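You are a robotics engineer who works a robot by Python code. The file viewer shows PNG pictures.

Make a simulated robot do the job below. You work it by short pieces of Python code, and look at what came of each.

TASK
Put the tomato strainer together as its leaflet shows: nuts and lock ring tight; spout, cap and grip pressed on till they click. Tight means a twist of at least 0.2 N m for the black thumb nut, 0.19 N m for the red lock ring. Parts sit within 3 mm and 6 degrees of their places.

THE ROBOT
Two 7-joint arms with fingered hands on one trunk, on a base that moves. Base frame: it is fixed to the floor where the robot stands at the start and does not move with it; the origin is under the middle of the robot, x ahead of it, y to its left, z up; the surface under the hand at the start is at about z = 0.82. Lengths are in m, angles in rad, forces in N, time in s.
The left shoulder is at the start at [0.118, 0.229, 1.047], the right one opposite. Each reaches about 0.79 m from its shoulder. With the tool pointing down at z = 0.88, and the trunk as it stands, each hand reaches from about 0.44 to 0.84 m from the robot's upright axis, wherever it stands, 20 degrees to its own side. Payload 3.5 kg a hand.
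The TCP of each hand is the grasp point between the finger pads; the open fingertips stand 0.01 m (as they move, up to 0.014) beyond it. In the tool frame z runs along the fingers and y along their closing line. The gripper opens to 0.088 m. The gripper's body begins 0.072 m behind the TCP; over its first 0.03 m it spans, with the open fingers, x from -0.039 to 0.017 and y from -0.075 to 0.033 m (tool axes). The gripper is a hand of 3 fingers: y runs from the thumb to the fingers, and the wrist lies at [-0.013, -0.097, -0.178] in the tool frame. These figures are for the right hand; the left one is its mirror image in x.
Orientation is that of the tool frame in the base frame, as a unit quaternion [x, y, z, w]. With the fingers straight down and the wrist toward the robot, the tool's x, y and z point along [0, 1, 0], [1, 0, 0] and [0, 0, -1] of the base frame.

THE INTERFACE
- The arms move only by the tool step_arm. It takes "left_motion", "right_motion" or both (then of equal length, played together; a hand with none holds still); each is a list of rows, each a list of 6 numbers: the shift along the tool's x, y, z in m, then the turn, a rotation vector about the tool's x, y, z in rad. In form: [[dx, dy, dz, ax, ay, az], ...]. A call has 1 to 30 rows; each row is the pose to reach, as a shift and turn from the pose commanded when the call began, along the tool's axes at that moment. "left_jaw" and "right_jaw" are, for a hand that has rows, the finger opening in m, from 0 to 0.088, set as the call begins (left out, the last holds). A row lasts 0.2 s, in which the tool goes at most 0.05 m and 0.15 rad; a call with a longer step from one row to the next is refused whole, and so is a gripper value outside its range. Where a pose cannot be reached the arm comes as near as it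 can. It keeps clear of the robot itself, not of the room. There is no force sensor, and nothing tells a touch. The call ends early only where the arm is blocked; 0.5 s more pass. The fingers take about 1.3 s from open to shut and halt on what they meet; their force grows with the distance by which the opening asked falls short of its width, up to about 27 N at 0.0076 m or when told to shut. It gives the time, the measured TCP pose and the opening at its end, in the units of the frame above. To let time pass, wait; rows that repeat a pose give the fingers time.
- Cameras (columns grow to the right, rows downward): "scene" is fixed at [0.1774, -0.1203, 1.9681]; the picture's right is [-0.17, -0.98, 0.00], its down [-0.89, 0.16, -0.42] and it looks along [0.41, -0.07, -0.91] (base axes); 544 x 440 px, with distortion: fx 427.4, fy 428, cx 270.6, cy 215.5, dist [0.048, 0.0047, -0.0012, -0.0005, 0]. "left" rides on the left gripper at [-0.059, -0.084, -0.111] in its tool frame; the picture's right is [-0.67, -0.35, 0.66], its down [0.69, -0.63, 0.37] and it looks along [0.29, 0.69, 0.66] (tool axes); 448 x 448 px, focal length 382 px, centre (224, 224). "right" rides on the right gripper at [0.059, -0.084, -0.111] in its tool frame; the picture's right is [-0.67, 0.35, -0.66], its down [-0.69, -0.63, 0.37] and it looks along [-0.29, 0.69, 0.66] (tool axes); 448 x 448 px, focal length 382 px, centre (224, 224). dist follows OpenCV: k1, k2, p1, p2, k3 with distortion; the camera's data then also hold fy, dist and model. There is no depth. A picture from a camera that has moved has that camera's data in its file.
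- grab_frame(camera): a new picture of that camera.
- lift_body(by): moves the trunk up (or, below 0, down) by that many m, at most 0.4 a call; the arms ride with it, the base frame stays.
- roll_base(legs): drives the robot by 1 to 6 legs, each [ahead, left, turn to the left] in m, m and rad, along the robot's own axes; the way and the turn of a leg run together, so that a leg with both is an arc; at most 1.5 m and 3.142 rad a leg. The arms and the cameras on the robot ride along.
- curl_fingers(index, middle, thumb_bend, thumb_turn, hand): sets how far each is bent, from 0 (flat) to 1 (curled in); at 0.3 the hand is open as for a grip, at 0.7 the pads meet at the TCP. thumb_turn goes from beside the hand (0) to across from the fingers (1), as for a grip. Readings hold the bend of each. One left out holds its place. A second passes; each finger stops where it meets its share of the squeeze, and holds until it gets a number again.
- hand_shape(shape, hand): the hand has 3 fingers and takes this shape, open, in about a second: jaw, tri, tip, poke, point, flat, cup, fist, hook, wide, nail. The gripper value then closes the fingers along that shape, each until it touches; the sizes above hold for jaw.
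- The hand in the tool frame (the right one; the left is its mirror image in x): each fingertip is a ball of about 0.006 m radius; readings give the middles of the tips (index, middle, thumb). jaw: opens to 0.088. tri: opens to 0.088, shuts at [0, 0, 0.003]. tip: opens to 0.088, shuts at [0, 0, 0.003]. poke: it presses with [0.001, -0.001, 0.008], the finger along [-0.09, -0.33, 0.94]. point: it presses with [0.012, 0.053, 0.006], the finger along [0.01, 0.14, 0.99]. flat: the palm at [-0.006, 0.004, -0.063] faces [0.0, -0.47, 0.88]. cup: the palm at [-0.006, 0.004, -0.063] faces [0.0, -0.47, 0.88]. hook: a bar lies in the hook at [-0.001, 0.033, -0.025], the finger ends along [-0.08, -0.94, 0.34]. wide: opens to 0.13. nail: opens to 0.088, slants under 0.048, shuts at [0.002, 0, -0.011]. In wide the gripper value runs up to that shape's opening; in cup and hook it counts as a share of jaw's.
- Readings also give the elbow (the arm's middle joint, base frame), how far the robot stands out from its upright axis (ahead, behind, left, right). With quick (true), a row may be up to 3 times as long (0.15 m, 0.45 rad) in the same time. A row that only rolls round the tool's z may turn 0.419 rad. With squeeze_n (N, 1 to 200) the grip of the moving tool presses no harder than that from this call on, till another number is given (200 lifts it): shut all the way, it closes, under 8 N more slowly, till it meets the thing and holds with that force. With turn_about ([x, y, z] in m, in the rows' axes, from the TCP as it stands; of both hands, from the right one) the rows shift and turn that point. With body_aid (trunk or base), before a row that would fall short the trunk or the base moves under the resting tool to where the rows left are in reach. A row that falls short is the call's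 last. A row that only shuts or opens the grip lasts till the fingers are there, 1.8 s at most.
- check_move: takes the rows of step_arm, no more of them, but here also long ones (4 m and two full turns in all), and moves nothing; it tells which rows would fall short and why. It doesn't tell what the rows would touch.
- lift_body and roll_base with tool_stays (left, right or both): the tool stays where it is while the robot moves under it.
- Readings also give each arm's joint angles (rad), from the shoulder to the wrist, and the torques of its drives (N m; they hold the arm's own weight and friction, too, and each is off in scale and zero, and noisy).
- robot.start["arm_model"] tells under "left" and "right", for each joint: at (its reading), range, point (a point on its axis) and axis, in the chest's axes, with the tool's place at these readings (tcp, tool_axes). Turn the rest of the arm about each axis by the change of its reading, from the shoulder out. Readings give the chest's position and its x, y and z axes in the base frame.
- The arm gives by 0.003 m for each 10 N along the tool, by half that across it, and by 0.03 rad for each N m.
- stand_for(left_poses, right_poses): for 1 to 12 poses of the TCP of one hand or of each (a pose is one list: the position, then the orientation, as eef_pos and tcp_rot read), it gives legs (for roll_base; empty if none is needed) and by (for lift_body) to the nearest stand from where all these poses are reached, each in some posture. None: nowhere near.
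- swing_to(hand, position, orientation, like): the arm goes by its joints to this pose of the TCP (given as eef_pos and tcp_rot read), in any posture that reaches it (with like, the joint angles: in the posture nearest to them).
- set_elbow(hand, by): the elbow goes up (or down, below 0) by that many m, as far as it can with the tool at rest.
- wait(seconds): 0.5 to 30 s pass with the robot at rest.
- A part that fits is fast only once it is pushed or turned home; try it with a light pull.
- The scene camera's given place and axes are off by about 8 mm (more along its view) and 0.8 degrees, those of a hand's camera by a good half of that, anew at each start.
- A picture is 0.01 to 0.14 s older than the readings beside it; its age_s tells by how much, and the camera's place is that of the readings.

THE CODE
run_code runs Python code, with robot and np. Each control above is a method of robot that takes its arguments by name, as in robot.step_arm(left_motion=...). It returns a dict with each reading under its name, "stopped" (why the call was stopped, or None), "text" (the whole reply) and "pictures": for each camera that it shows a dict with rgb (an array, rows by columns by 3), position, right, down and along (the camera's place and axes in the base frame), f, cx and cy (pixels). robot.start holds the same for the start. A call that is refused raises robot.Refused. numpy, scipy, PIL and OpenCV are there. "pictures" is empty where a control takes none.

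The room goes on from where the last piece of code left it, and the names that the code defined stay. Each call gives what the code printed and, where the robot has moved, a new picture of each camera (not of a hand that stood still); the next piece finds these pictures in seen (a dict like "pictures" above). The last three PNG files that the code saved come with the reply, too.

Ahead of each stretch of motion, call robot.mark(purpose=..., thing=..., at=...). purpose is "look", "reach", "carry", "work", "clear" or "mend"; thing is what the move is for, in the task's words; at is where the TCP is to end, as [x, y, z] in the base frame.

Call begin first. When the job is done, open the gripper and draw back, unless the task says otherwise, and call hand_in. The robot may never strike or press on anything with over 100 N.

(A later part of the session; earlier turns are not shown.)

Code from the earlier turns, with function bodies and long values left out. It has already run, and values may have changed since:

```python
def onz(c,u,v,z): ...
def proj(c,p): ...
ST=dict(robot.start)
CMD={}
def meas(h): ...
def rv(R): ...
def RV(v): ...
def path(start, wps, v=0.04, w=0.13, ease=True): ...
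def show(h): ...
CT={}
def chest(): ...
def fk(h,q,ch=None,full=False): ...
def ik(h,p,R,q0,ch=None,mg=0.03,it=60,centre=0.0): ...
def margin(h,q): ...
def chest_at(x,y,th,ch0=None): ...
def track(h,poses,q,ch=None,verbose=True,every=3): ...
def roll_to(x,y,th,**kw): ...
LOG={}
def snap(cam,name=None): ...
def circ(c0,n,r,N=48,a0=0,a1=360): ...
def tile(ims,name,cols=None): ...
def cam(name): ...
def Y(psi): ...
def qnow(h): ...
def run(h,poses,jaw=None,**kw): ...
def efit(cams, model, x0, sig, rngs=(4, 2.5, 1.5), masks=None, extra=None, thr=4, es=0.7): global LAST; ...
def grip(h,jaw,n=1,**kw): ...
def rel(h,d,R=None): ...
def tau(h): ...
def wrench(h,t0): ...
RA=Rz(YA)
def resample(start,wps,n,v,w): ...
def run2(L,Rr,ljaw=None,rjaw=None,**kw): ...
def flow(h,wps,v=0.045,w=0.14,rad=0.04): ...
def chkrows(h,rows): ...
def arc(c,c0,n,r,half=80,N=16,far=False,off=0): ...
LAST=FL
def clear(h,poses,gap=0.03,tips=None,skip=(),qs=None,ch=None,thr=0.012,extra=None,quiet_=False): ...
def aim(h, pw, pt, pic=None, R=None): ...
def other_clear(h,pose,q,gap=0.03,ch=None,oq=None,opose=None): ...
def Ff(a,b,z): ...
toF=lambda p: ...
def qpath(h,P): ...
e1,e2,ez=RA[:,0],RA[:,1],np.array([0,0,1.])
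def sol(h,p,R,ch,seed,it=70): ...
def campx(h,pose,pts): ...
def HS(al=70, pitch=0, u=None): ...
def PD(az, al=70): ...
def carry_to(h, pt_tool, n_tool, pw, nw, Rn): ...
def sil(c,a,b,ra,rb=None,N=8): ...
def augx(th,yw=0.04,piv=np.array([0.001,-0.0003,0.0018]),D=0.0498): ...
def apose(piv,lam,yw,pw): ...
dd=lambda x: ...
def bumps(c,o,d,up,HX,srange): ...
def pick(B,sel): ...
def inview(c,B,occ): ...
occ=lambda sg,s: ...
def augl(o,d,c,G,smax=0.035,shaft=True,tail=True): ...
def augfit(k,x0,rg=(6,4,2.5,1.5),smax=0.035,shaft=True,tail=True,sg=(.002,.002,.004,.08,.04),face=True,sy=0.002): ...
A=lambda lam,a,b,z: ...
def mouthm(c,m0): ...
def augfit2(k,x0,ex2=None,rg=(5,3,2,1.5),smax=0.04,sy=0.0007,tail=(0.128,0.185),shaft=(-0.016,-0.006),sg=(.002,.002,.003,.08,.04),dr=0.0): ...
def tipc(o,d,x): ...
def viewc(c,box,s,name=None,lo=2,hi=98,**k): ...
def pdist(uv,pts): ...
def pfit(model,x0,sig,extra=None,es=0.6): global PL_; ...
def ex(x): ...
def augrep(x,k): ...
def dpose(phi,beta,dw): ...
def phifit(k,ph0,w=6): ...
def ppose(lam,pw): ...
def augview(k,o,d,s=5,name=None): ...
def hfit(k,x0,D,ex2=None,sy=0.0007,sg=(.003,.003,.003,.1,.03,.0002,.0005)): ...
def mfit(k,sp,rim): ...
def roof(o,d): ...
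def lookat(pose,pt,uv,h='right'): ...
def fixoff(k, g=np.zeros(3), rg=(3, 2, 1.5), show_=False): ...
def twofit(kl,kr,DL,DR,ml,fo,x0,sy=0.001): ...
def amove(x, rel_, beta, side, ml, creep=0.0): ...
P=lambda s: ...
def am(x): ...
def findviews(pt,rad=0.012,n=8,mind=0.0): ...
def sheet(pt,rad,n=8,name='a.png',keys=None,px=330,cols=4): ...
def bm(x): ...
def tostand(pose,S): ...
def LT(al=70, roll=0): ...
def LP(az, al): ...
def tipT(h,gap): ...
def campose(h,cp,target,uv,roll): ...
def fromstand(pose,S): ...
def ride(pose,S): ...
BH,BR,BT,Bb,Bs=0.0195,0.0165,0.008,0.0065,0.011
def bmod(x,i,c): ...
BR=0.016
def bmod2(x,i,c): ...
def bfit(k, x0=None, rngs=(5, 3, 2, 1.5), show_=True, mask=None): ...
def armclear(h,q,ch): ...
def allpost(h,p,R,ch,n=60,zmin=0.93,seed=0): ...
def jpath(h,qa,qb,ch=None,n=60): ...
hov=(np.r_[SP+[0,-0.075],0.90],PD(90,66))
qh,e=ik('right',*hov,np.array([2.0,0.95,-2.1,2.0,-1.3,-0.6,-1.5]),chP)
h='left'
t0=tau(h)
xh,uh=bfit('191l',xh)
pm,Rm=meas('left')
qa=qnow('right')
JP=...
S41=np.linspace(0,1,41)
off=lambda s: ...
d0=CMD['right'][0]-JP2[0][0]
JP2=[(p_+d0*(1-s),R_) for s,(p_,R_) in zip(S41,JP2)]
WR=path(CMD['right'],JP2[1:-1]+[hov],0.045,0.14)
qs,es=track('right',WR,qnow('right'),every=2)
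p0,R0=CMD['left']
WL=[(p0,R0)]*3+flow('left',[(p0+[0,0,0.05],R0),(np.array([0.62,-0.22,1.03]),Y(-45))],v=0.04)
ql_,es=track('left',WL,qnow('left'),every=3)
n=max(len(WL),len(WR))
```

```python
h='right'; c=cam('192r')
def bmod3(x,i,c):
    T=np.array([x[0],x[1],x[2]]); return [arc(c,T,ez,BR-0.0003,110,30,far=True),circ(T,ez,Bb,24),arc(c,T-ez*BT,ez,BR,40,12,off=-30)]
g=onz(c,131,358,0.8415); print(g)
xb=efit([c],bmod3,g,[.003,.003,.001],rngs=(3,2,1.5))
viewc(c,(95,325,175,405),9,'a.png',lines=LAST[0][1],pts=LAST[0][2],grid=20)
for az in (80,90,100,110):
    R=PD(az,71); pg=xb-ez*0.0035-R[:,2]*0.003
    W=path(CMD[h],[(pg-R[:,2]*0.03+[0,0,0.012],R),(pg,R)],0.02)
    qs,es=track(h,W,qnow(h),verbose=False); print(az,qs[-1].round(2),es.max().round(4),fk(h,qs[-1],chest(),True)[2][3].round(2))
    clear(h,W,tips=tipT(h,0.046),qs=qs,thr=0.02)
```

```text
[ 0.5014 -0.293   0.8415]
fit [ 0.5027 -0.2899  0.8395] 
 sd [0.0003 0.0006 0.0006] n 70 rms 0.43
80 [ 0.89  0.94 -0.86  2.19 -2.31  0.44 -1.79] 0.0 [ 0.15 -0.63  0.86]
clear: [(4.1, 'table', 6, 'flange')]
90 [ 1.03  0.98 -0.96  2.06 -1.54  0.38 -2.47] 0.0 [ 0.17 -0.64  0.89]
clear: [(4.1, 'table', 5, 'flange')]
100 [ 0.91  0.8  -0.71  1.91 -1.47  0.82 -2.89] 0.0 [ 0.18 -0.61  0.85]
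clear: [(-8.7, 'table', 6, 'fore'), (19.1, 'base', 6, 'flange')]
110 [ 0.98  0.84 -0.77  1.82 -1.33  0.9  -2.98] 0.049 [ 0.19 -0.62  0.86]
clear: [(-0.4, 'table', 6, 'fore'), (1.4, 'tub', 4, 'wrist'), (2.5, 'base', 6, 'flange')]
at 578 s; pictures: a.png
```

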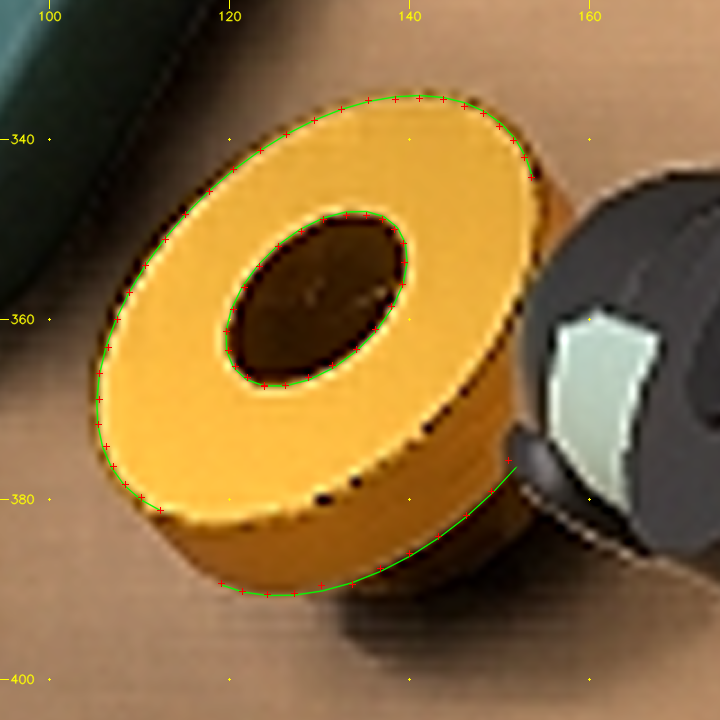

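```python
R=PD(86,69); top=np.array([0.502,-0.2915,0.8405]); pt=np.array([0,0,0.0028])
g=aim(h,top-ez*0.0035,pt,R=R)
pre=(g[0]-R[:,2]*0.012+[0,0,0.012],R)
W=path(CMD[h],[pre],0.025)
robot.mark(purpose='reach',thing='brass bushing',at=[float(a) for a in g[0]])
run(h,W); show(h); print(ST['right_elbow'])
snap('right','193r'); c=cam('193r')
xb=efit([c],bmod3,top,[.003,.003,.0015],rngs=(6,3,2,1.5))
u=proj(c,np.array([xb,xb]))[0]
viewc(c,(u[0]-60,u[1]-60,u[0]+70,u[1]+70),6,'a.png',lines=LAST[0][1],pts=LAST[0][2],grid=20)
W=path(CMD[h],[g],0.01); qs,es=track(h,W,qnow(h),verbose=False); print(qs[-1].round(2),fk(h,qs[-1],chest(),True)[2][3].round(2))
o=clear(h,W,tips=tipT(h,0.046),qs=qs,thr=0.02); print(armclear(h,qs[-1],chest())); print(ST['right_fingertips'])
```

```text
right t 579.9 pos [ 0.5011 -0.304   0.8551] err [-0.2116 -0.5124  1.512 ] rot err [ 0.4222 -0.1155 -0.0022] gap 0.0451 
   q [1.653, 1.161, -1.681, 2.157, -1.222, -0.192, -2.241] tau [9.02, 4.21, 4.32, 0.77, 0.0, -0.5, -0.03]
[0.2121, -0.6557, 1.0352]
fit [ 0.5012 -0.2897  0.84  ] 
 sd [0.0004 0.0004 0.0005] n 63 rms 0.50
[ 1.69  1.11 -1.78  2.14 -1.17 -0.29 -2.26] [ 0.22 -0.65  1.03]
clear: [(8.0, 'table', 1, 'indextip')]
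0.020098103571114814
[[-0.0004, 0.0294, 0.0033], [-0.0079, -0.0033, -0.0399], [0.0, -0.0301, 0.0018]]
at 580 s; pictures: scene, right, a.png
```

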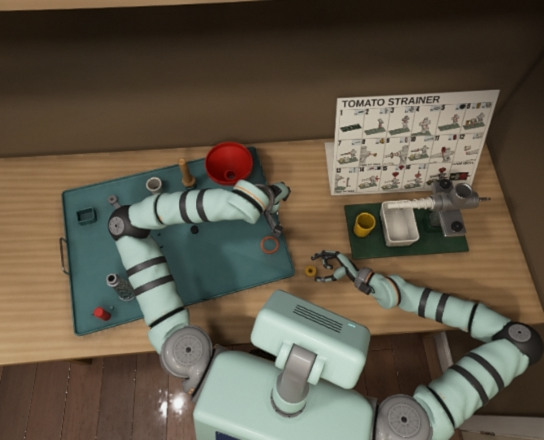

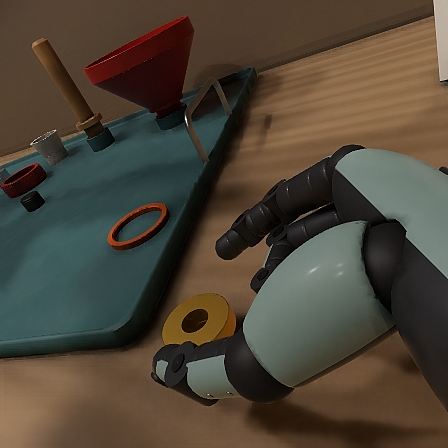

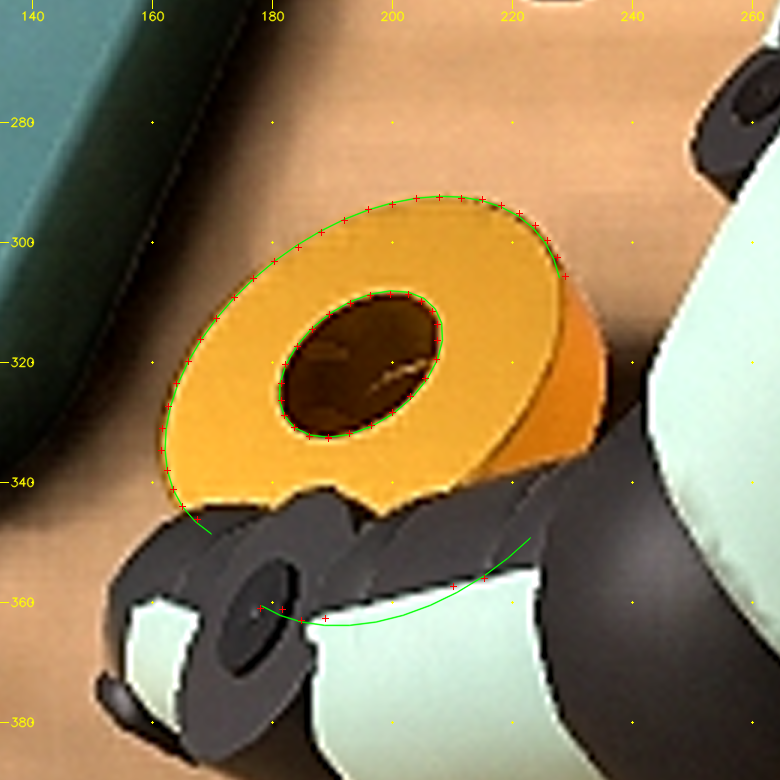

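```python
R=PD(86,70.5)
g=aim(h,np.array([0.5012,-0.2900,0.8403])-ez*0.0038,np.array([-0.0002,0,0.0027]),R=R)
run(h,path(CMD[h],[g],0.012)); show(h)
snap('right','194r')
xh,uh=bfit('194r',np.r_[0.0035,0,0.001,-np.radians(70.5),0],rngs=(4,3,2,1.5))
```

```text
right t 580.7 pos [ 0.5004 -0.2934  0.8361] err [-0.8364 -1.4322  0.0408] rot err [-0.1514 -0.0237  0.1081] gap 0.0451 
   q [1.628, 1.103, -1.716, 2.138, -1.171, -0.26, -2.286] tau [8.39, 5.37, 4.69, 0.79, -0.1, -0.53, 0.02]
fit [ 0.004   0.0009  0.0015 -1.2272 -0.0051] 
 sd [0.0002 0.0003 0.0005 0.0072 0.008 ] n 92 rms 0.46
axis in tool [-0.942  0.005  0.337] angles [-70.3  -0.3]
at 581 s; pictures: scene, right, a.png
```

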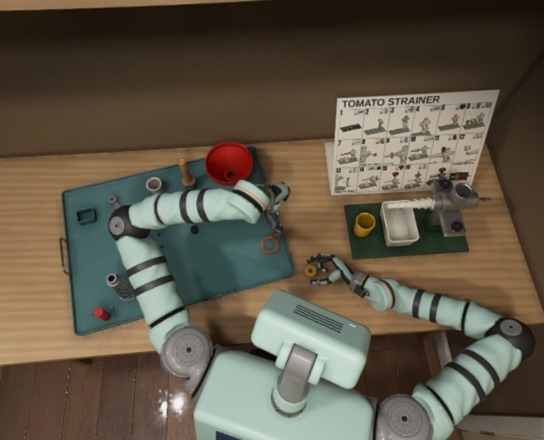

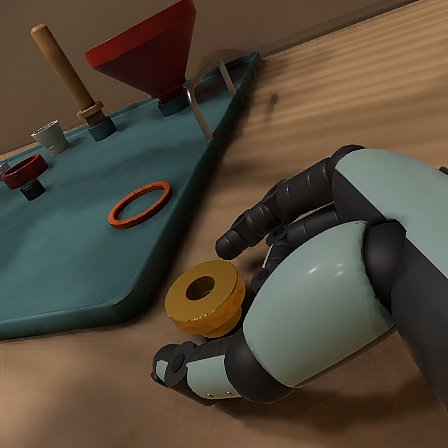

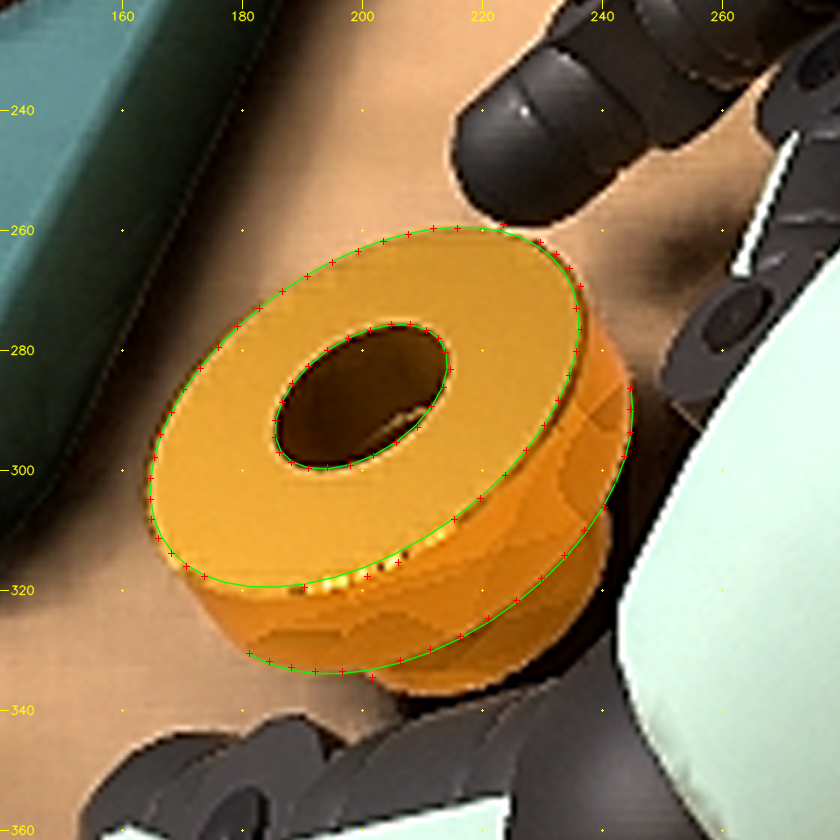

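```python
grip(h,0.0,1,squeeze_n=12)
robot.mark(purpose='carry',thing='brass bushing',at=[float(a) for a in Ff(0,-112,33)])
run(h,[rel(h,np.array([0,0,z])) for z in (0.004,0.014,0.03)]); show(h); print(ST['right_fingertips'])
snap('right','195r'); xh,uh=bfit('195r',xh)
# size of the small end
c=cam('195r'); p,R=LOG['195r']['tool']
def sm(x,i,c): return [arc(c,p+R@(xh[:3]+uh*x[0]),R@uh,x[1],55,16)]
print(proj(c,arc(c,p+R@(xh[:3]+uh*BH),R@uh,Bs,55,7)).round(0))
```

```text
right t 582.7 pos [ 0.4998 -0.2926  0.8369] err [-1.4364 -0.6322  0.8408] rot err [-0.2199 -0.0876  0.0597] gap 0.0266 
   q [1.635, 1.101, -1.721, 2.14, -1.157, -0.265, -2.295] tau [9.09, 4.32, 4.43, 1.0, -0.04, -0.67, -0.02]
tips [[0.001, 0.0175, 0.0027], [-0.0076, -0.0034, -0.0468], [-0.0006, -0.0202, 0.0015]] bend [0.59, 0.99, 0.58, 1.0]
right t 583.8 pos [ 0.4988 -0.2925  0.8663] err [-2.4364 -0.5322  0.2408] rot err [ 0.2519 -0.0846  0.1739] gap 0.0265 
   q [1.716, 1.143, -1.721, 2.187, -1.086, -0.244, -2.3] tau [9.01, 5.24, 4.64, 1.14, -0.17, -0.71, 0.09]
[[0.001, 0.0175, 0.0027], [-0.0074, -0.0026, -0.0496], [-0.0006, -0.0202, 0.0015]]
fit [ 0.0043 -0.0013  0.0009 -1.2244 -0.0354] 
 sd [0.0002 0.0004 0.0005 0.0073 0.0078] n 85 rms 0.47
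axis in tool [-0.94   0.035  0.339] angles [-70.2  -2. ]
[[244. 317.]
 [241. 324.]
 [237. 331.]
 [231. 337.]
 [223. 342.]
 [215. 344.]
 [207. 344.]]
at 584 s; pictures: scene, right, a.png
```

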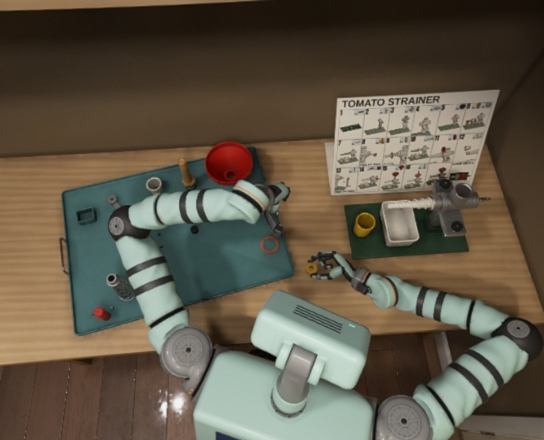

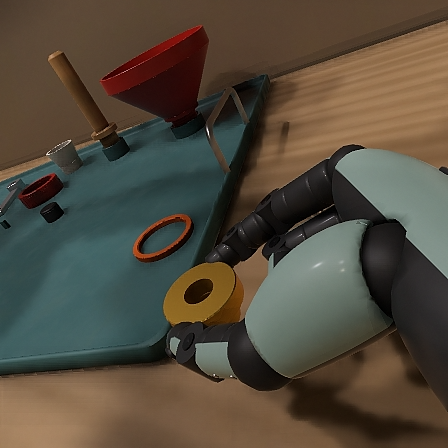

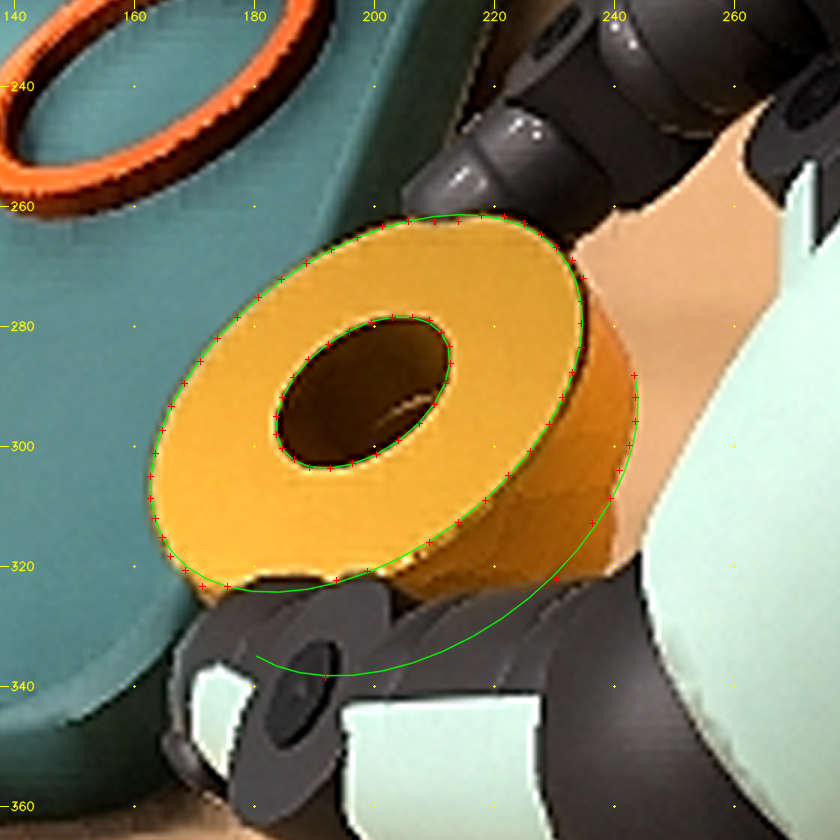

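```python
c=cam('194r'); p,R=LOG['194r']['tool']; x4=np.array([0.004,0.0009,0.0015]); u4=np.array([-0.942,0.005,0.337])
xs=pfit(lambda x:[(c,arc(c,p+R@(x4+u4*x[0]),R@u4,x[1],100,60),[(241,312),(239,322),(232,331),(223,336),(212,338),(204,336)])],[0.0185,0.0105],[.002,.002])
def campose2(h,cp,target,uv,roll):
    t,Rc=CT[h]; a=np.array([(uv[0]-224)/382,(uv[1]-224)/382,1]); a/=np.linalg.norm(a); a=Rc@a
    b=(target-cp)/np.linalg.norm(target-cp)
    def fr(z,y): y=y-z*(y@z); y/=np.linalg.norm(y); return np.c_[np.cross(y,z),y,z]
    R=RV(b*np.radians(roll))@fr(b,-e1)@fr(a,Rc[:,1]).T; return cp-R@t,R
hs=(Ff(0,-100,33),HS(70,0)); ql0=qnow('left')
for M in [(0.06,-0.22,-0.5),(0.06,-0.22,-0.7)]:
    ch=chest_at(*M); qr,e=sol('right',*hs,ch,np.array([1.6,1.46,-1.18,1.19,-1.1,1.07,-1.1])); print(M,'right',qr.round(2),'%.4f'%e,fk('right',qr,ch,True)[2][3].round(2))
    for cpF in [(0,-10,290),(-40,0,270),(40,10,270)]:
        for uv in [(300,150),(340,240),(224,110)]:
            for roll in range(-180,180,30):
                po=campose2('left',Ff(*cpF),Ff(0,-75,33),uv,roll); q,er=sol('left',*po,ch,np.array([2.3,0.5,-1.2,1.0,2.0,-2.0,1.8]),it=45)
                if er>1e-3: continue
                c_=clear('left',[po],tips=tipT('left',0.048),qs=[q],ch=ch,quiet_=True)[0]; oc=other_clear('left',po,q,0.048,ch,qr,hs)
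                if c_[0]>25 and oc[0]>0.04 and q[3]>0.55: print('  ',cpF,uv,roll,'mg %.2f'%margin('left',q).min(),q.round(2),c_[0],c_[1],oc[0],toF(po[0]).round(0))
```

```text
pfit [0.0195 0.0097] sd [0.0004 0.0003] rms 0.52
(0.06, -0.22, -0.5) right [ 1.69  1.43 -1.24  1.57 -1.35  0.81 -0.54] 0.0000 [ 0.1  -0.78  1.08]
   (-40, 0, 270) (224, 110) 0 mg 0.32 [ 2.24  0.18 -0.94  0.64  2.16 -1.64  2.68] 39.3 inlet 0.057 [-91. -43. 140.]
(0.06, -0.22, -0.7) right [ 1.81  1.05 -1.28  1.32 -1.36  0.87 -0.62] 0.0000 [ 0.1  -0.76  1.07]
   (0, -10, 290) (340, 240) 0 mg 0.19 [ 2.31  0.42 -1.19  0.58  2.38 -2.11  2.81] 28.9 inlet 0.108 [-27.  -5. 147.]
   (0, -10, 290) (224, 110) 0 mg 0.19 [ 2.19  0.46 -0.96  0.7   2.4  -1.86  2.81] 50.4 inlet 0.073 [-72. -43. 167.]
   (-40, 0, 270) (300, 150) 0 mg 0.12 [ 2.31  0.62 -1.36  1.06  2.4  -1.68  2.88] 27.9 inlet 0.079 [-77. -17. 130.]
   (-40, 0, 270) (224, 110) 0 mg 0.15 [ 2.22  0.64 -1.25  1.13  2.29 -1.46  2.85] 39.3 inlet 0.057 [-91. -43. 140.]
   (-40, 0, 270) (224, 110) 30 mg 0.48 [ 2.1   0.56 -0.95  0.93  2.38 -1.9   2.39] 25.1 inlet 0.083 [-82.  -8. 130.]
   (40, 10, 270) (224, 110) 0 mg 0.26 [ 2.08  0.5  -0.8   0.7   2.42 -1.86  2.74] 35.6 inlet 0.087 [-51. -30. 163.]
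at 584 s; pictures: none, as the robot has not moved
```

```python
Bs=0.0098
M_=(0.07,-0.21,-0.72)
def ridecheck(S,gaps=(0.048,0.027),thr=0.05):
    S0=np.array(ST['robot x, y, heading'])
    for hh,g in zip(('left','right'),gaps):
        best=None
        for s in np.linspace(0,1,8):
            Sx=S0+(np.array(S)-S0)*s; o=clear(hh,[ride(meas(hh),Sx)],tips=tipT(hh,g),qs=[qnow(hh)],ch=chest_at(*Sx),quiet_=True)
            o=[a for a in o if a[1] not in('table',)][0]
            if best is None or o[0]<best[0]: best=o+(round(s,2),)
        print(hh,best)
ridecheck(M_)
```

```text
left (np.float64(47.4), 'auger', 0, 'indextip', np.float64(1.0))
right (np.float64(27.5), 'rightwall', 0, 'upper', np.float64(1.0))
at 584 s; pictures: none, as the robot has not moved
```

```python
robot.mark(purpose='carry',thing='brass bushing',at=[float(a) for a in Ff(0,-112,33)])
roll_to(*M_); print(ST['right_elbow'],ST['left_elbow'],CMD['right'][0],CMD['left'][0])
snap('right','196r'); snap('left','196l'); xh,uh=bfit('196r',xh)
h='right'
def bpose(xh,uh,tipF,nw,pitch=0):
    # tool pose with the bushing's small end at tipF and its axis along nw
    return carry_to('right',xh[:3]+uh*BH,uh,Ff(*tipF),np.array(nw)/np.linalg.norm(nw),HS(70,pitch))
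pre=bpose(xh,uh,(-38,-84,33),e2+0.25*e1)
p0,R0=CMD[h]
Rm_=R0@RV(0.62*rv(R0.T@pre[1]))
WR=flow(h,[(p0+np.array([0,-0.03,0.07]),R0@RV(0.15*rv(R0.T@pre[1]))),(np.array([0.445,-0.66,0.985]),Rm_),(pre[0]-e1*0.06+e2*0.01,pre[1]),pre],v=0.045,rad=0.04)
qs,es=track(h,WR,qnow(h),every=2)
bex=(np.array([xh[:3]+uh*0.004,xh[:3]+uh*0.012]),np.array([0.0165,0.011]))
clear(h,WR,tips=tipT(h,0.027),qs=qs,extra=bex,thr=0.04); chkrows(h,WR)
VL=campose2('left',Ff(0,-10,290),Ff(0,-75,33),(224,110),5)
WL=flow('left',[(CMD['left'][0]+[0.0,0,0.08],CMD['left'][1]),VL],v=0.04,rad=0.05)
ql_,es=track('left',WL,qnow('left'),every=3); clear('left',WL,tips=tipT('left',0.048),qs=ql_,thr=0.05); chkrows('left',WL)
n=max(len(WL),len(WR)); WL=resample(CMD['left'],WL,n,0.04,0.13); ql_=qpath('left',WL)
print([float(other_clear('right',WR[i],qs[i],0.03,None,ql_[i],WL[i])[0]) for i in range(n)])
```

```text
base [0.0675, -0.2095, -0.726] stands [0.557, 0.261, 0.508, 0.495] t 585.6
[0.0621, -0.7643, 1.0434] [0.6094, -0.1028, 1.102] [ 0.4182 -0.481   0.8673] [ 0.5513 -0.4371  1.0289]
fit [ 0.0048 -0.0014  0.0008 -1.2229 -0.011 ] 
 sd [0.0002 0.0004 0.0005 0.0071 0.0076] n 85 rms 0.45
axis in tool [-0.94   0.011  0.341] angles [-70.1  -0.6]
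0 [ 0.4182 -0.4878  0.8833] [ 1.73  1.19 -1.72  2.21 -1.08 -0.25 -2.22] err 0.0000 elbow [ 0.05 -0.77  1.05]
2 [ 0.4198 -0.5159  0.9313] [ 1.86  1.3  -1.76  2.27 -0.86 -0.27 -2.09] err 0.0000 elbow [ 0.02 -0.76  1.09]
4 [ 0.4258 -0.5532  0.9508] [ 1.9   1.37 -1.77  2.27 -0.7  -0.27 -1.97] err 0.0000 elbow [ 0.01 -0.76  1.1 ]
6 [ 0.4329 -0.5926  0.9634] [ 1.97  1.41 -1.81  2.24 -0.51 -0.25 -1.88] err 0.0000 elbow [-0.01 -0.76  1.11]
8 [ 0.4399 -0.6316  0.9756] [ 2.1   1.44 -1.91  2.2  -0.27 -0.22 -1.83] err 0.0000 elbow [-0.01 -0.75  1.13]
10 [ 0.446  -0.666   0.9833] [ 2.27  1.43 -2.06  2.15  0.01 -0.19 -1.8 ] err 0.0000 elbow [-0.01 -0.74  1.15]
12 [ 0.4511 -0.6958  0.9865] [ 2.45  1.37 -2.24  2.08  0.3  -0.15 -1.78] err 0.0000 elbow [-0.   -0.73  1.18]
14 [ 0.4576 -0.7242  0.9878] [ 2.63  1.26 -2.46  1.99  0.53 -0.04 -1.7 ] err 0.0001 elbow [ 0.02 -0.71  1.21]
16 [ 0.4996 -0.7561  0.9887] [ 2.64  1.04 -2.54  1.74  0.31  0.15 -1.25] err 0.0000 elbow [ 0.07 -0.69  1.23]
17 [ 0.518  -0.7613  0.9887] [ 2.59  1.   -2.5   1.66  0.24  0.18 -1.18] err 0.0000 elbow [ 0.09 -0.69  1.23]
clear: [(21.9, 'shaft', 17, 'held'), (24.2, 'rightwall', 2, 'upper'), (31.1, 'plate', 11, 'indextip'), (33.0, 'barrel', 17, 'held'), (34.4, 'nutN', 10, 'held')]
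right 18 rows: every row is in reach
0 [ 0.5513 -0.4371  1.0503] [ 1.9   1.28 -0.86  2.03  2.13 -1.9   1.53] err 0.0000 elbow [ 0.61 -0.1   1.12]
3 [ 0.5427 -0.4784  1.1103] [ 2.19  1.15 -1.08  1.71  2.33 -1.96  1.72] err 0.0000 elbow [ 0.59 -0.14  1.17]
6 [ 0.5308 -0.5357  1.1141] [ 2.26  0.99 -1.2   1.44  2.43 -1.92  1.98] err 0.0000 elbow [ 0.57 -0.19  1.18]
9 [ 0.5189 -0.5929  1.1172] [ 2.26  0.82 -1.21  1.17  2.51 -1.9   2.24] err 0.0000 elbow [ 0.55 -0.24  1.18]
12 [ 0.5069 -0.6502  1.1202] [ 2.23  0.64 -1.14  0.91  2.53 -1.89  2.51] err 0.0000 elbow [ 0.53 -0.29  1.16]
15 [ 0.4972 -0.697   1.1227] [ 2.21  0.47 -1.01  0.68  2.46 -1.87  2.73] err 0.0000 elbow [ 0.51 -0.32  1.15]
clear: [(48.5, 'inlet', 15, 'index')]
left 16 rows: every row is in reach
[0.186, 0.2, 0.197, 0.192, 0.187, 0.181, 0.173, 0.165, 0.155, 0.146, 0.138, 0.131, 0.124, 0.118, 0.112, 0.105, 0.093, 0.084]
at 586 s; pictures: scene, right, left, a.png
```

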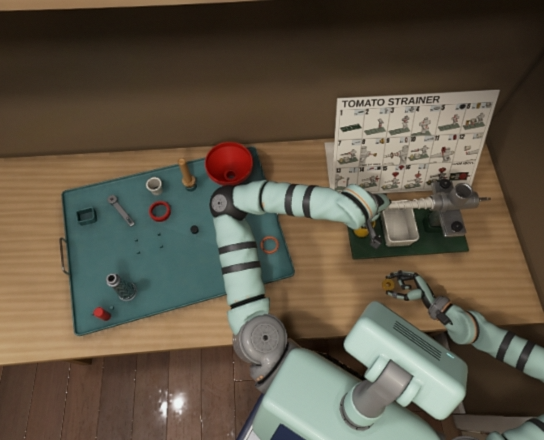

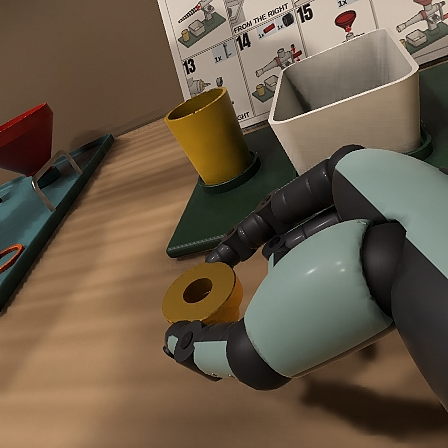

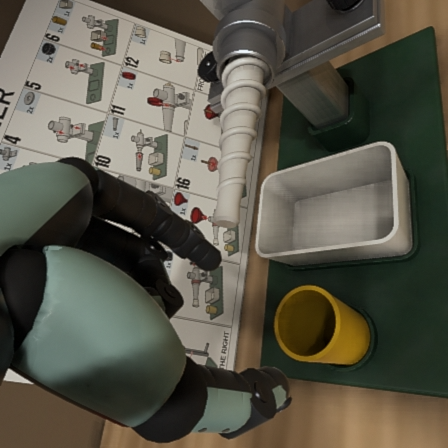

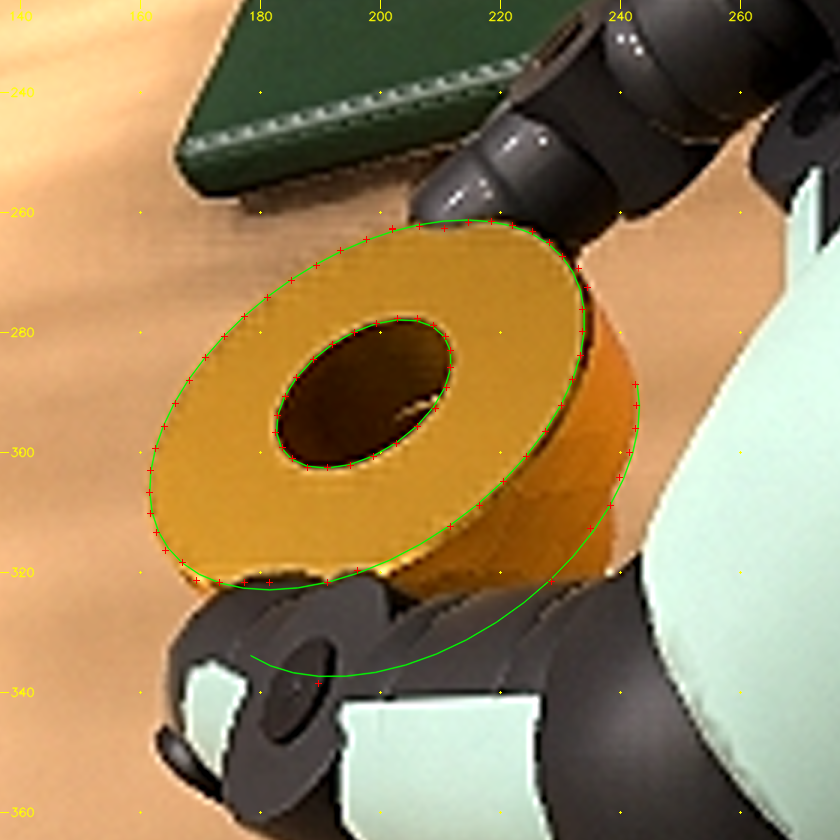

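```python
run2(WL,WR); print(ST['right_elbow'],ST['left_elbow'])
snap('right','197r'); snap('left','197l'); xh,uh=bfit('197r',xh,show_=False)
cl,cr=cam('197l'),cam('197r')
def housing(o=np.zeros(3)):
    return [circ(Ff(0,-51,33)+o,e2,0.022,48),circ(Ff(0,-62,33)+o,e2,0.006,24),circ(Ff(0,-92,33)+o,e2,0.003,16),np.array([Ff(0,-51,33),Ff(0,-92,33)])+o]
ul=proj(cl,housing()[3]).mean(0); ur=proj(cr,housing()[3]).mean(0); print(ul,ur)
viewc(cl,(ul[0]-80,ul[1]-70,ul[0]+80,ul[1]+90),6,'a.png',lines=[proj(cl,l) for l in housing()],grid=20)
viewc(cr,(100,130,300,380),4,'b.png',lines=[proj(cr,l) for l in housing()],grid=20,gamma=0.7)
```

```text
left t 590.3 pos [ 0.4952 -0.699   1.1231] err [-2.0011 -2.0419  0.3993] rot err [ 0.002  -0.0644 -0.0666] gap 0.0482 
   q [2.267, 0.511, -1.222, 0.702, 2.613, -1.759, 2.658] tau [15.43, 5.19, 3.83, -1.19, 0.13, 0.19, -0.07]
right t 590.3 pos [ 0.5178 -0.7631  0.9892] err [-0.2344 -1.773   0.5109] rot err [0.1221 0.1754 0.0103] gap 0.0248 
   q [2.623, 0.962, -2.562, 1.665, 0.517, 0.192, -1.424] tau [9.75, 0.18, 3.05, -2.98, 0.05, -0.18, -0.04]
[0.099, -0.6778, 1.2342] [0.5033, -0.3185, 1.1631]
fit [ 0.0046 -0.0012 -0.0003 -1.2129 -0.0243] 
 sd [0.0002 0.0004 0.0005 0.0076 0.0081] n 85 rms 0.52
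axis in tool [-0.936  0.024  0.35 ] angles [-69.5  -1.4]
[214.6173 108.3253] [179.9394 347.5182]
at 590 s; pictures: scene, right, left, a.png, b.png
```

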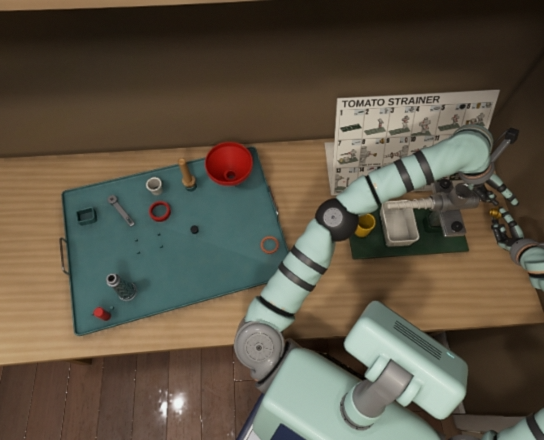

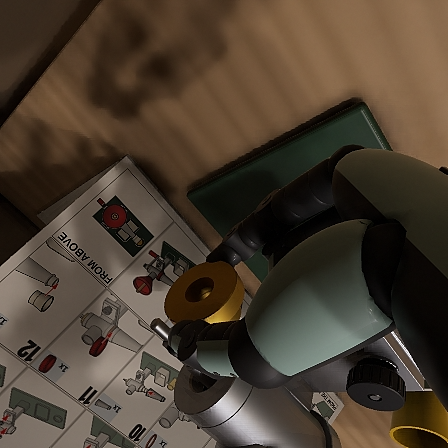

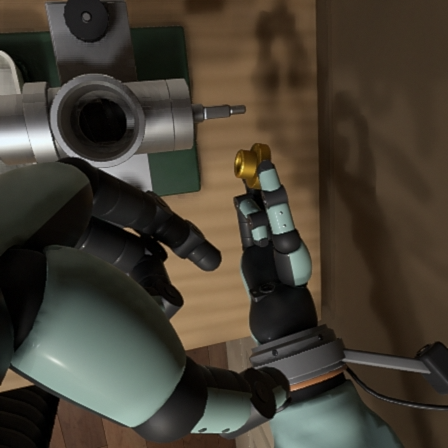

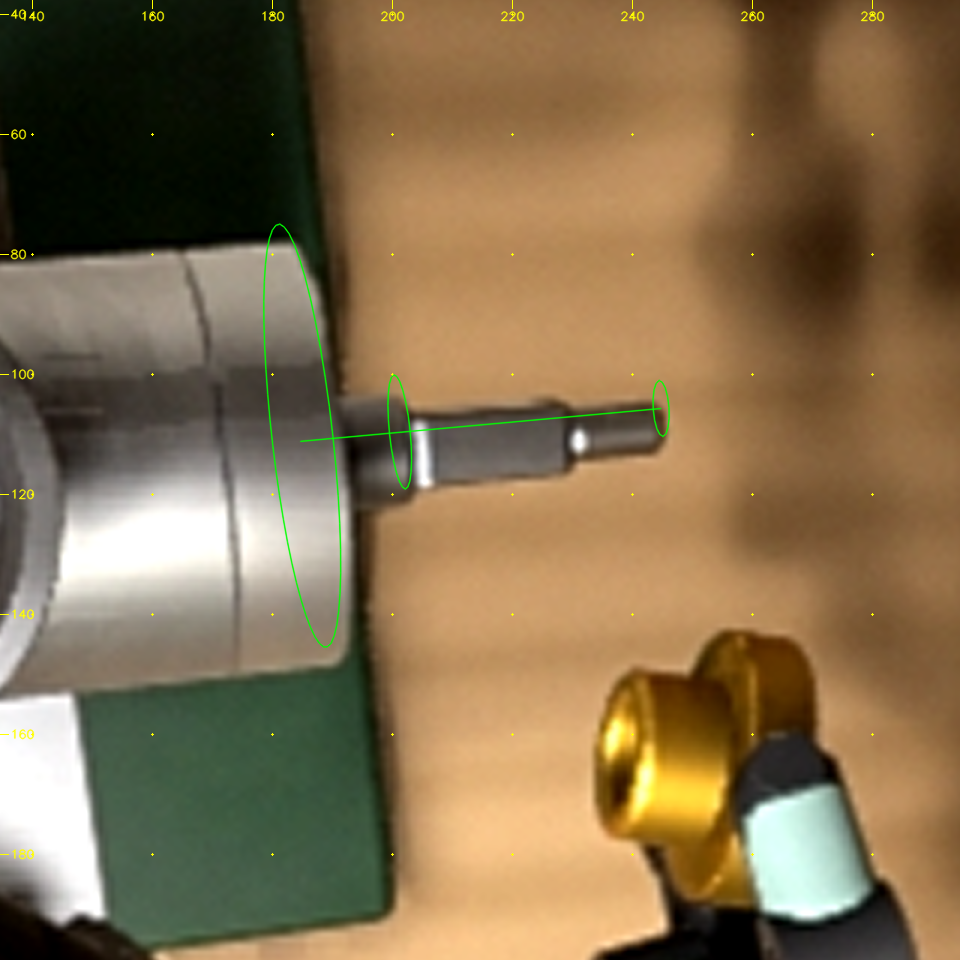

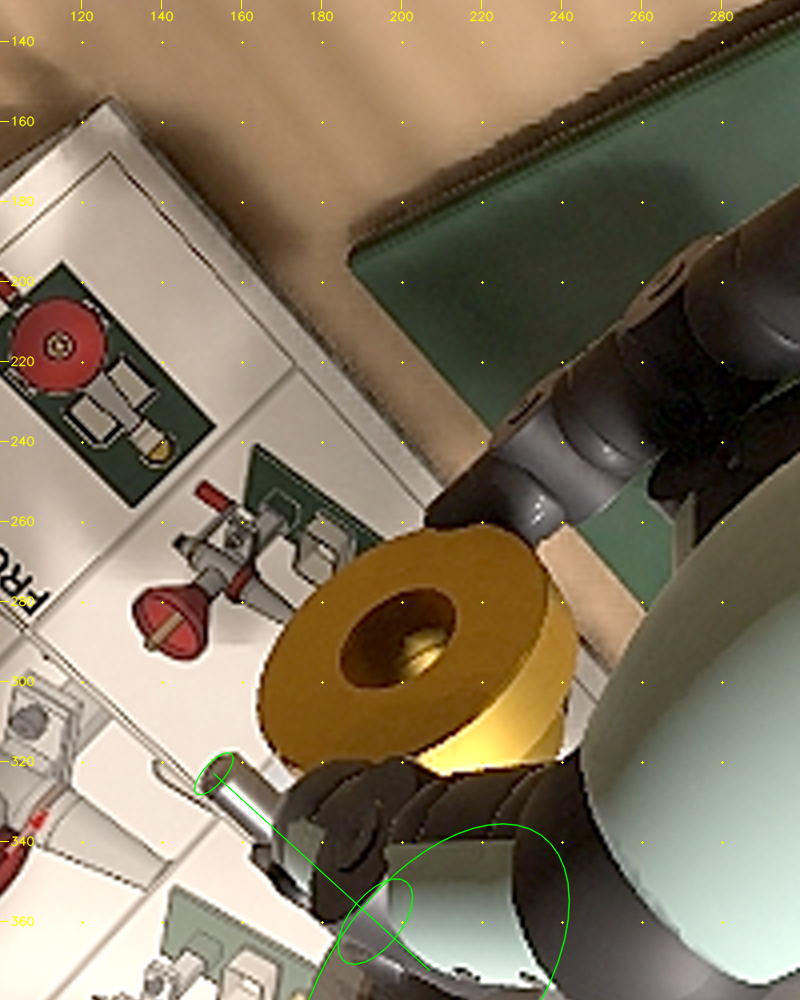

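```python
a=viewc(cl,(180,90,280,195),9,None,grid=10); b=viewc(cr,(135,305,185,355),18,None,grid=10); tile([a,b],'a.png')
pm,Rm=LOG['197r']['tool']; Bt=pm+Rm@xh[:3]; Bn=Rm@uh
def relm(x):
    S=Ff(*x[:3]); d=x[3:6]/1000@RA.T
    return [(cl,sil(cl,S+d,S+d+e2*0.011,0.003),[(233,104.8),(242,104.4),(233,113.5),(242,113)]),(cl,arc(cl,S+d,e2,0.0025,70,20),[(245.6,108.5)]),
            (cr,sil(cr,S,S+e2*0.011,0.003),[(162,320.5),(168,326),(153,328.5),(160,335)]),(cr,arc(cr,S,e2,0.003,70,20,far=True),[(152,319.8)]),
            (cl,sil(cl,Bt+d+Bn*0.008,Bt+d+Bn*0.019,Bs),[(243,149.3),(250,150),(240,177.3),(247,178)]),(cl,circ(Bt+d+Bn*BH,Bn,Bs-0.0008,48),[(233.7,165),(236,154.5),(235,173)]),
            (cl,sil(cl,Bt+d,Bt+d+Bn*0.008,BR),[(259,142.7),(265,143.5),(252,188),(257,188.5)])]
x=pfit(relm,[0,-92,33,0,0,0],[3,3,3,3,3,3])
viewc(cl,(180,90,280,195),9,'b.png',lines=[l for c,ls,p in PL_ if c is cl for l in ls],pts=np.vstack([p for c,ls,p in PL_ if c is cl]))
print('small end',toF(Bt+Bn*BH),RA.T@Bn)
```

```text
pfit [ -2.8374 -93.3218  33.5634   1.1462   1.1968  -1.7605] sd [0.353  0.2887 0.2761 0.3051 0.6252 1.9364] rms 0.64
small end [-38.954  -85.7399  33.1307] [ 0.252   0.9677 -0.0123]
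at 590 s; pictures: a.png, b.png
```

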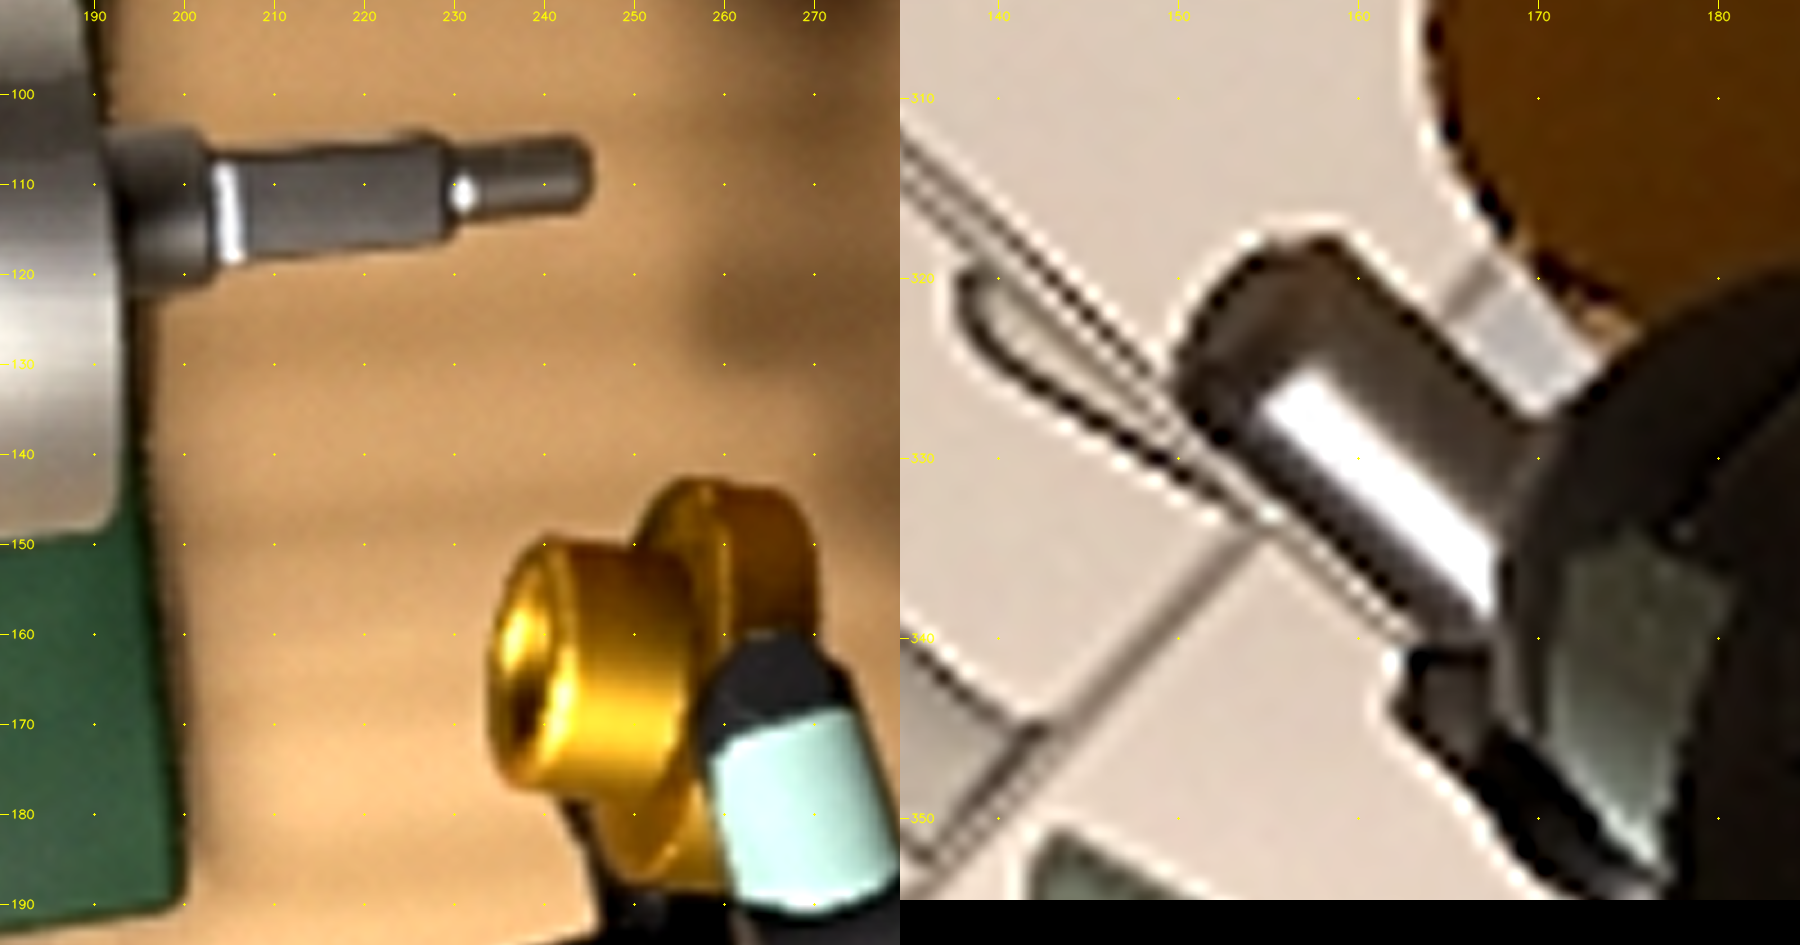

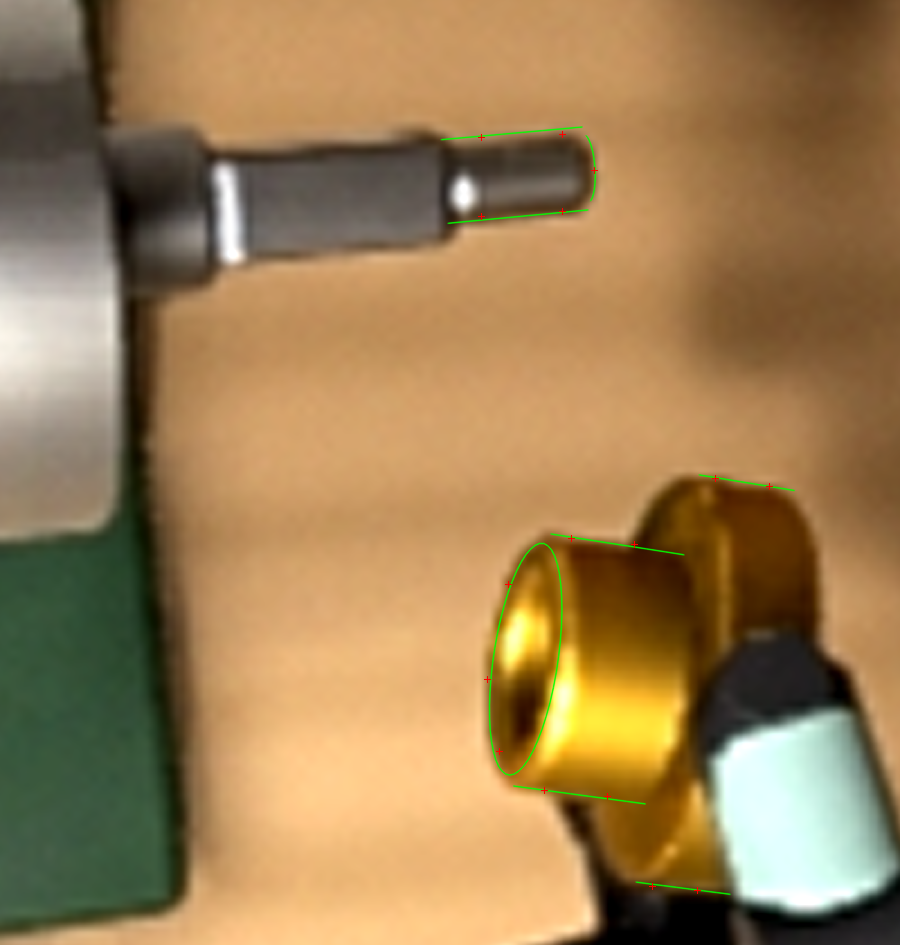

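```python
print([toF(onz(cl,u_,v_,0.822)).round(0) for u_,v_ in [(316,20),(319,200),(322,320),(327,20),(330,200),(333,320)]])
S=x[:3].copy()
def bcmd(tipF,yaw=0,tilt=0):
    pm,Rm=meas('right'); nw=RA@np.array([np.sin(np.radians(yaw)),np.cos(np.radians(yaw)),np.sin(np.radians(tilt))]); nw/=np.linalg.norm(nw)
    _,Rn=carry_to('right',xh[:3],uh,np.zeros(3),nw,Rm); return aim('right',Ff(*tipF),xh[:3]+uh*BH,R=Rn@Rm.T@CMD['right'][1])
W=[bcmd(S+np.array(d_),y_,-0.5) for d_,y_ in [((-30,1,0),14),((-18,-4,0),14),((-6,-5,0),13),((0.3,-4,0),12),((0.5,0,0),9),((0.3,4,0),5),((0,8,0),1.5)]]
qs=qpath(h,W); clear(h,W,tips=tipT(h,0.026),qs=qs,thr=0.035); chkrows(h,W)
viewc(cl,(280,0,448,448),2,'a.png',grid=20,gamma=0.7)
```

```text
[array([  84., -233., -135.]), array([-119., -232., -135.]), array([-290., -233., -135.]), array([  84., -246., -135.]), array([-122., -247., -135.]), array([-294., -250., -135.])]
clear: [(9.1, 'shaft', 6, 'thumbtip'), (17.7, 'rightwall', 6, 'cam')]
right 7 rows: every row is in reach
at 590 s; pictures: scene, a.png
```

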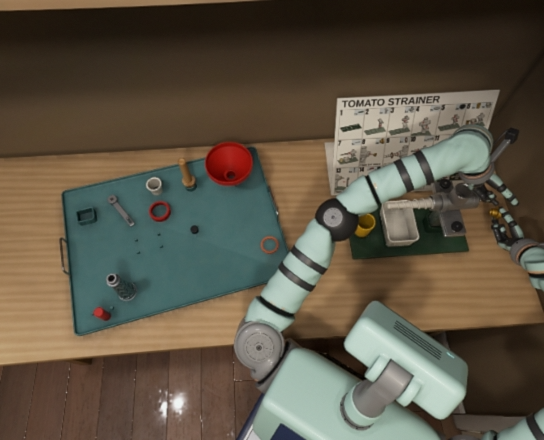

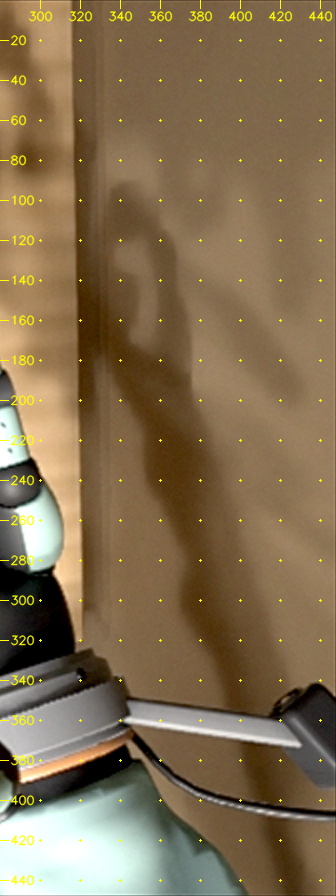

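```python
t0=tau(h)
run(h,W); show(h); print(wrench(h,t0).round(1))
snap('right','198r'); snap('left','198l'); xh,uh=bfit('198r',xh,show_=False)
cl,cr=cam('198l'),cam('198r')
a=viewc(cl,(180,70,290,160),9,None,grid=10); b=viewc(cr,(150,250,260,360),7.3,None,grid=10,gamma=0.7); tile([a,b],'a.png')
pm,Rm=LOG['198r']['tool']; Bt=pm+Rm@xh[:3]; Bn=Rm@uh; print('small end',toF(Bt+Bn*BH),RA.T@Bn)
```

```text
right t 592.2 pos [ 0.5551 -0.7682  0.9898] err [-2.136  -2.2092  0.7294] rot err [ 0.2869 -0.2296 -0.1622] gap 0.0251 
   q [2.429, 0.92, -2.4, 1.347, 0.173, 0.557, -1.44] tau [11.0, 2.97, 3.48, -2.45, 0.32, -0.2, -0.13]
[ 9.1 -3.  -2.1  0.2  1.1  0.6]
fit [ 0.0053 -0.0012  0.     -1.2075  0.0065] 
 sd [0.0002 0.0004 0.0005 0.0074 0.0082] n 85 rms 0.60
axis in tool [-0.935 -0.007  0.355] angles [-69.2   0.4]
small end [ -4.0559 -86.5086  34.3793] [0.0346 0.999  0.0267]
at 592 s; pictures: scene, right, a.png
```

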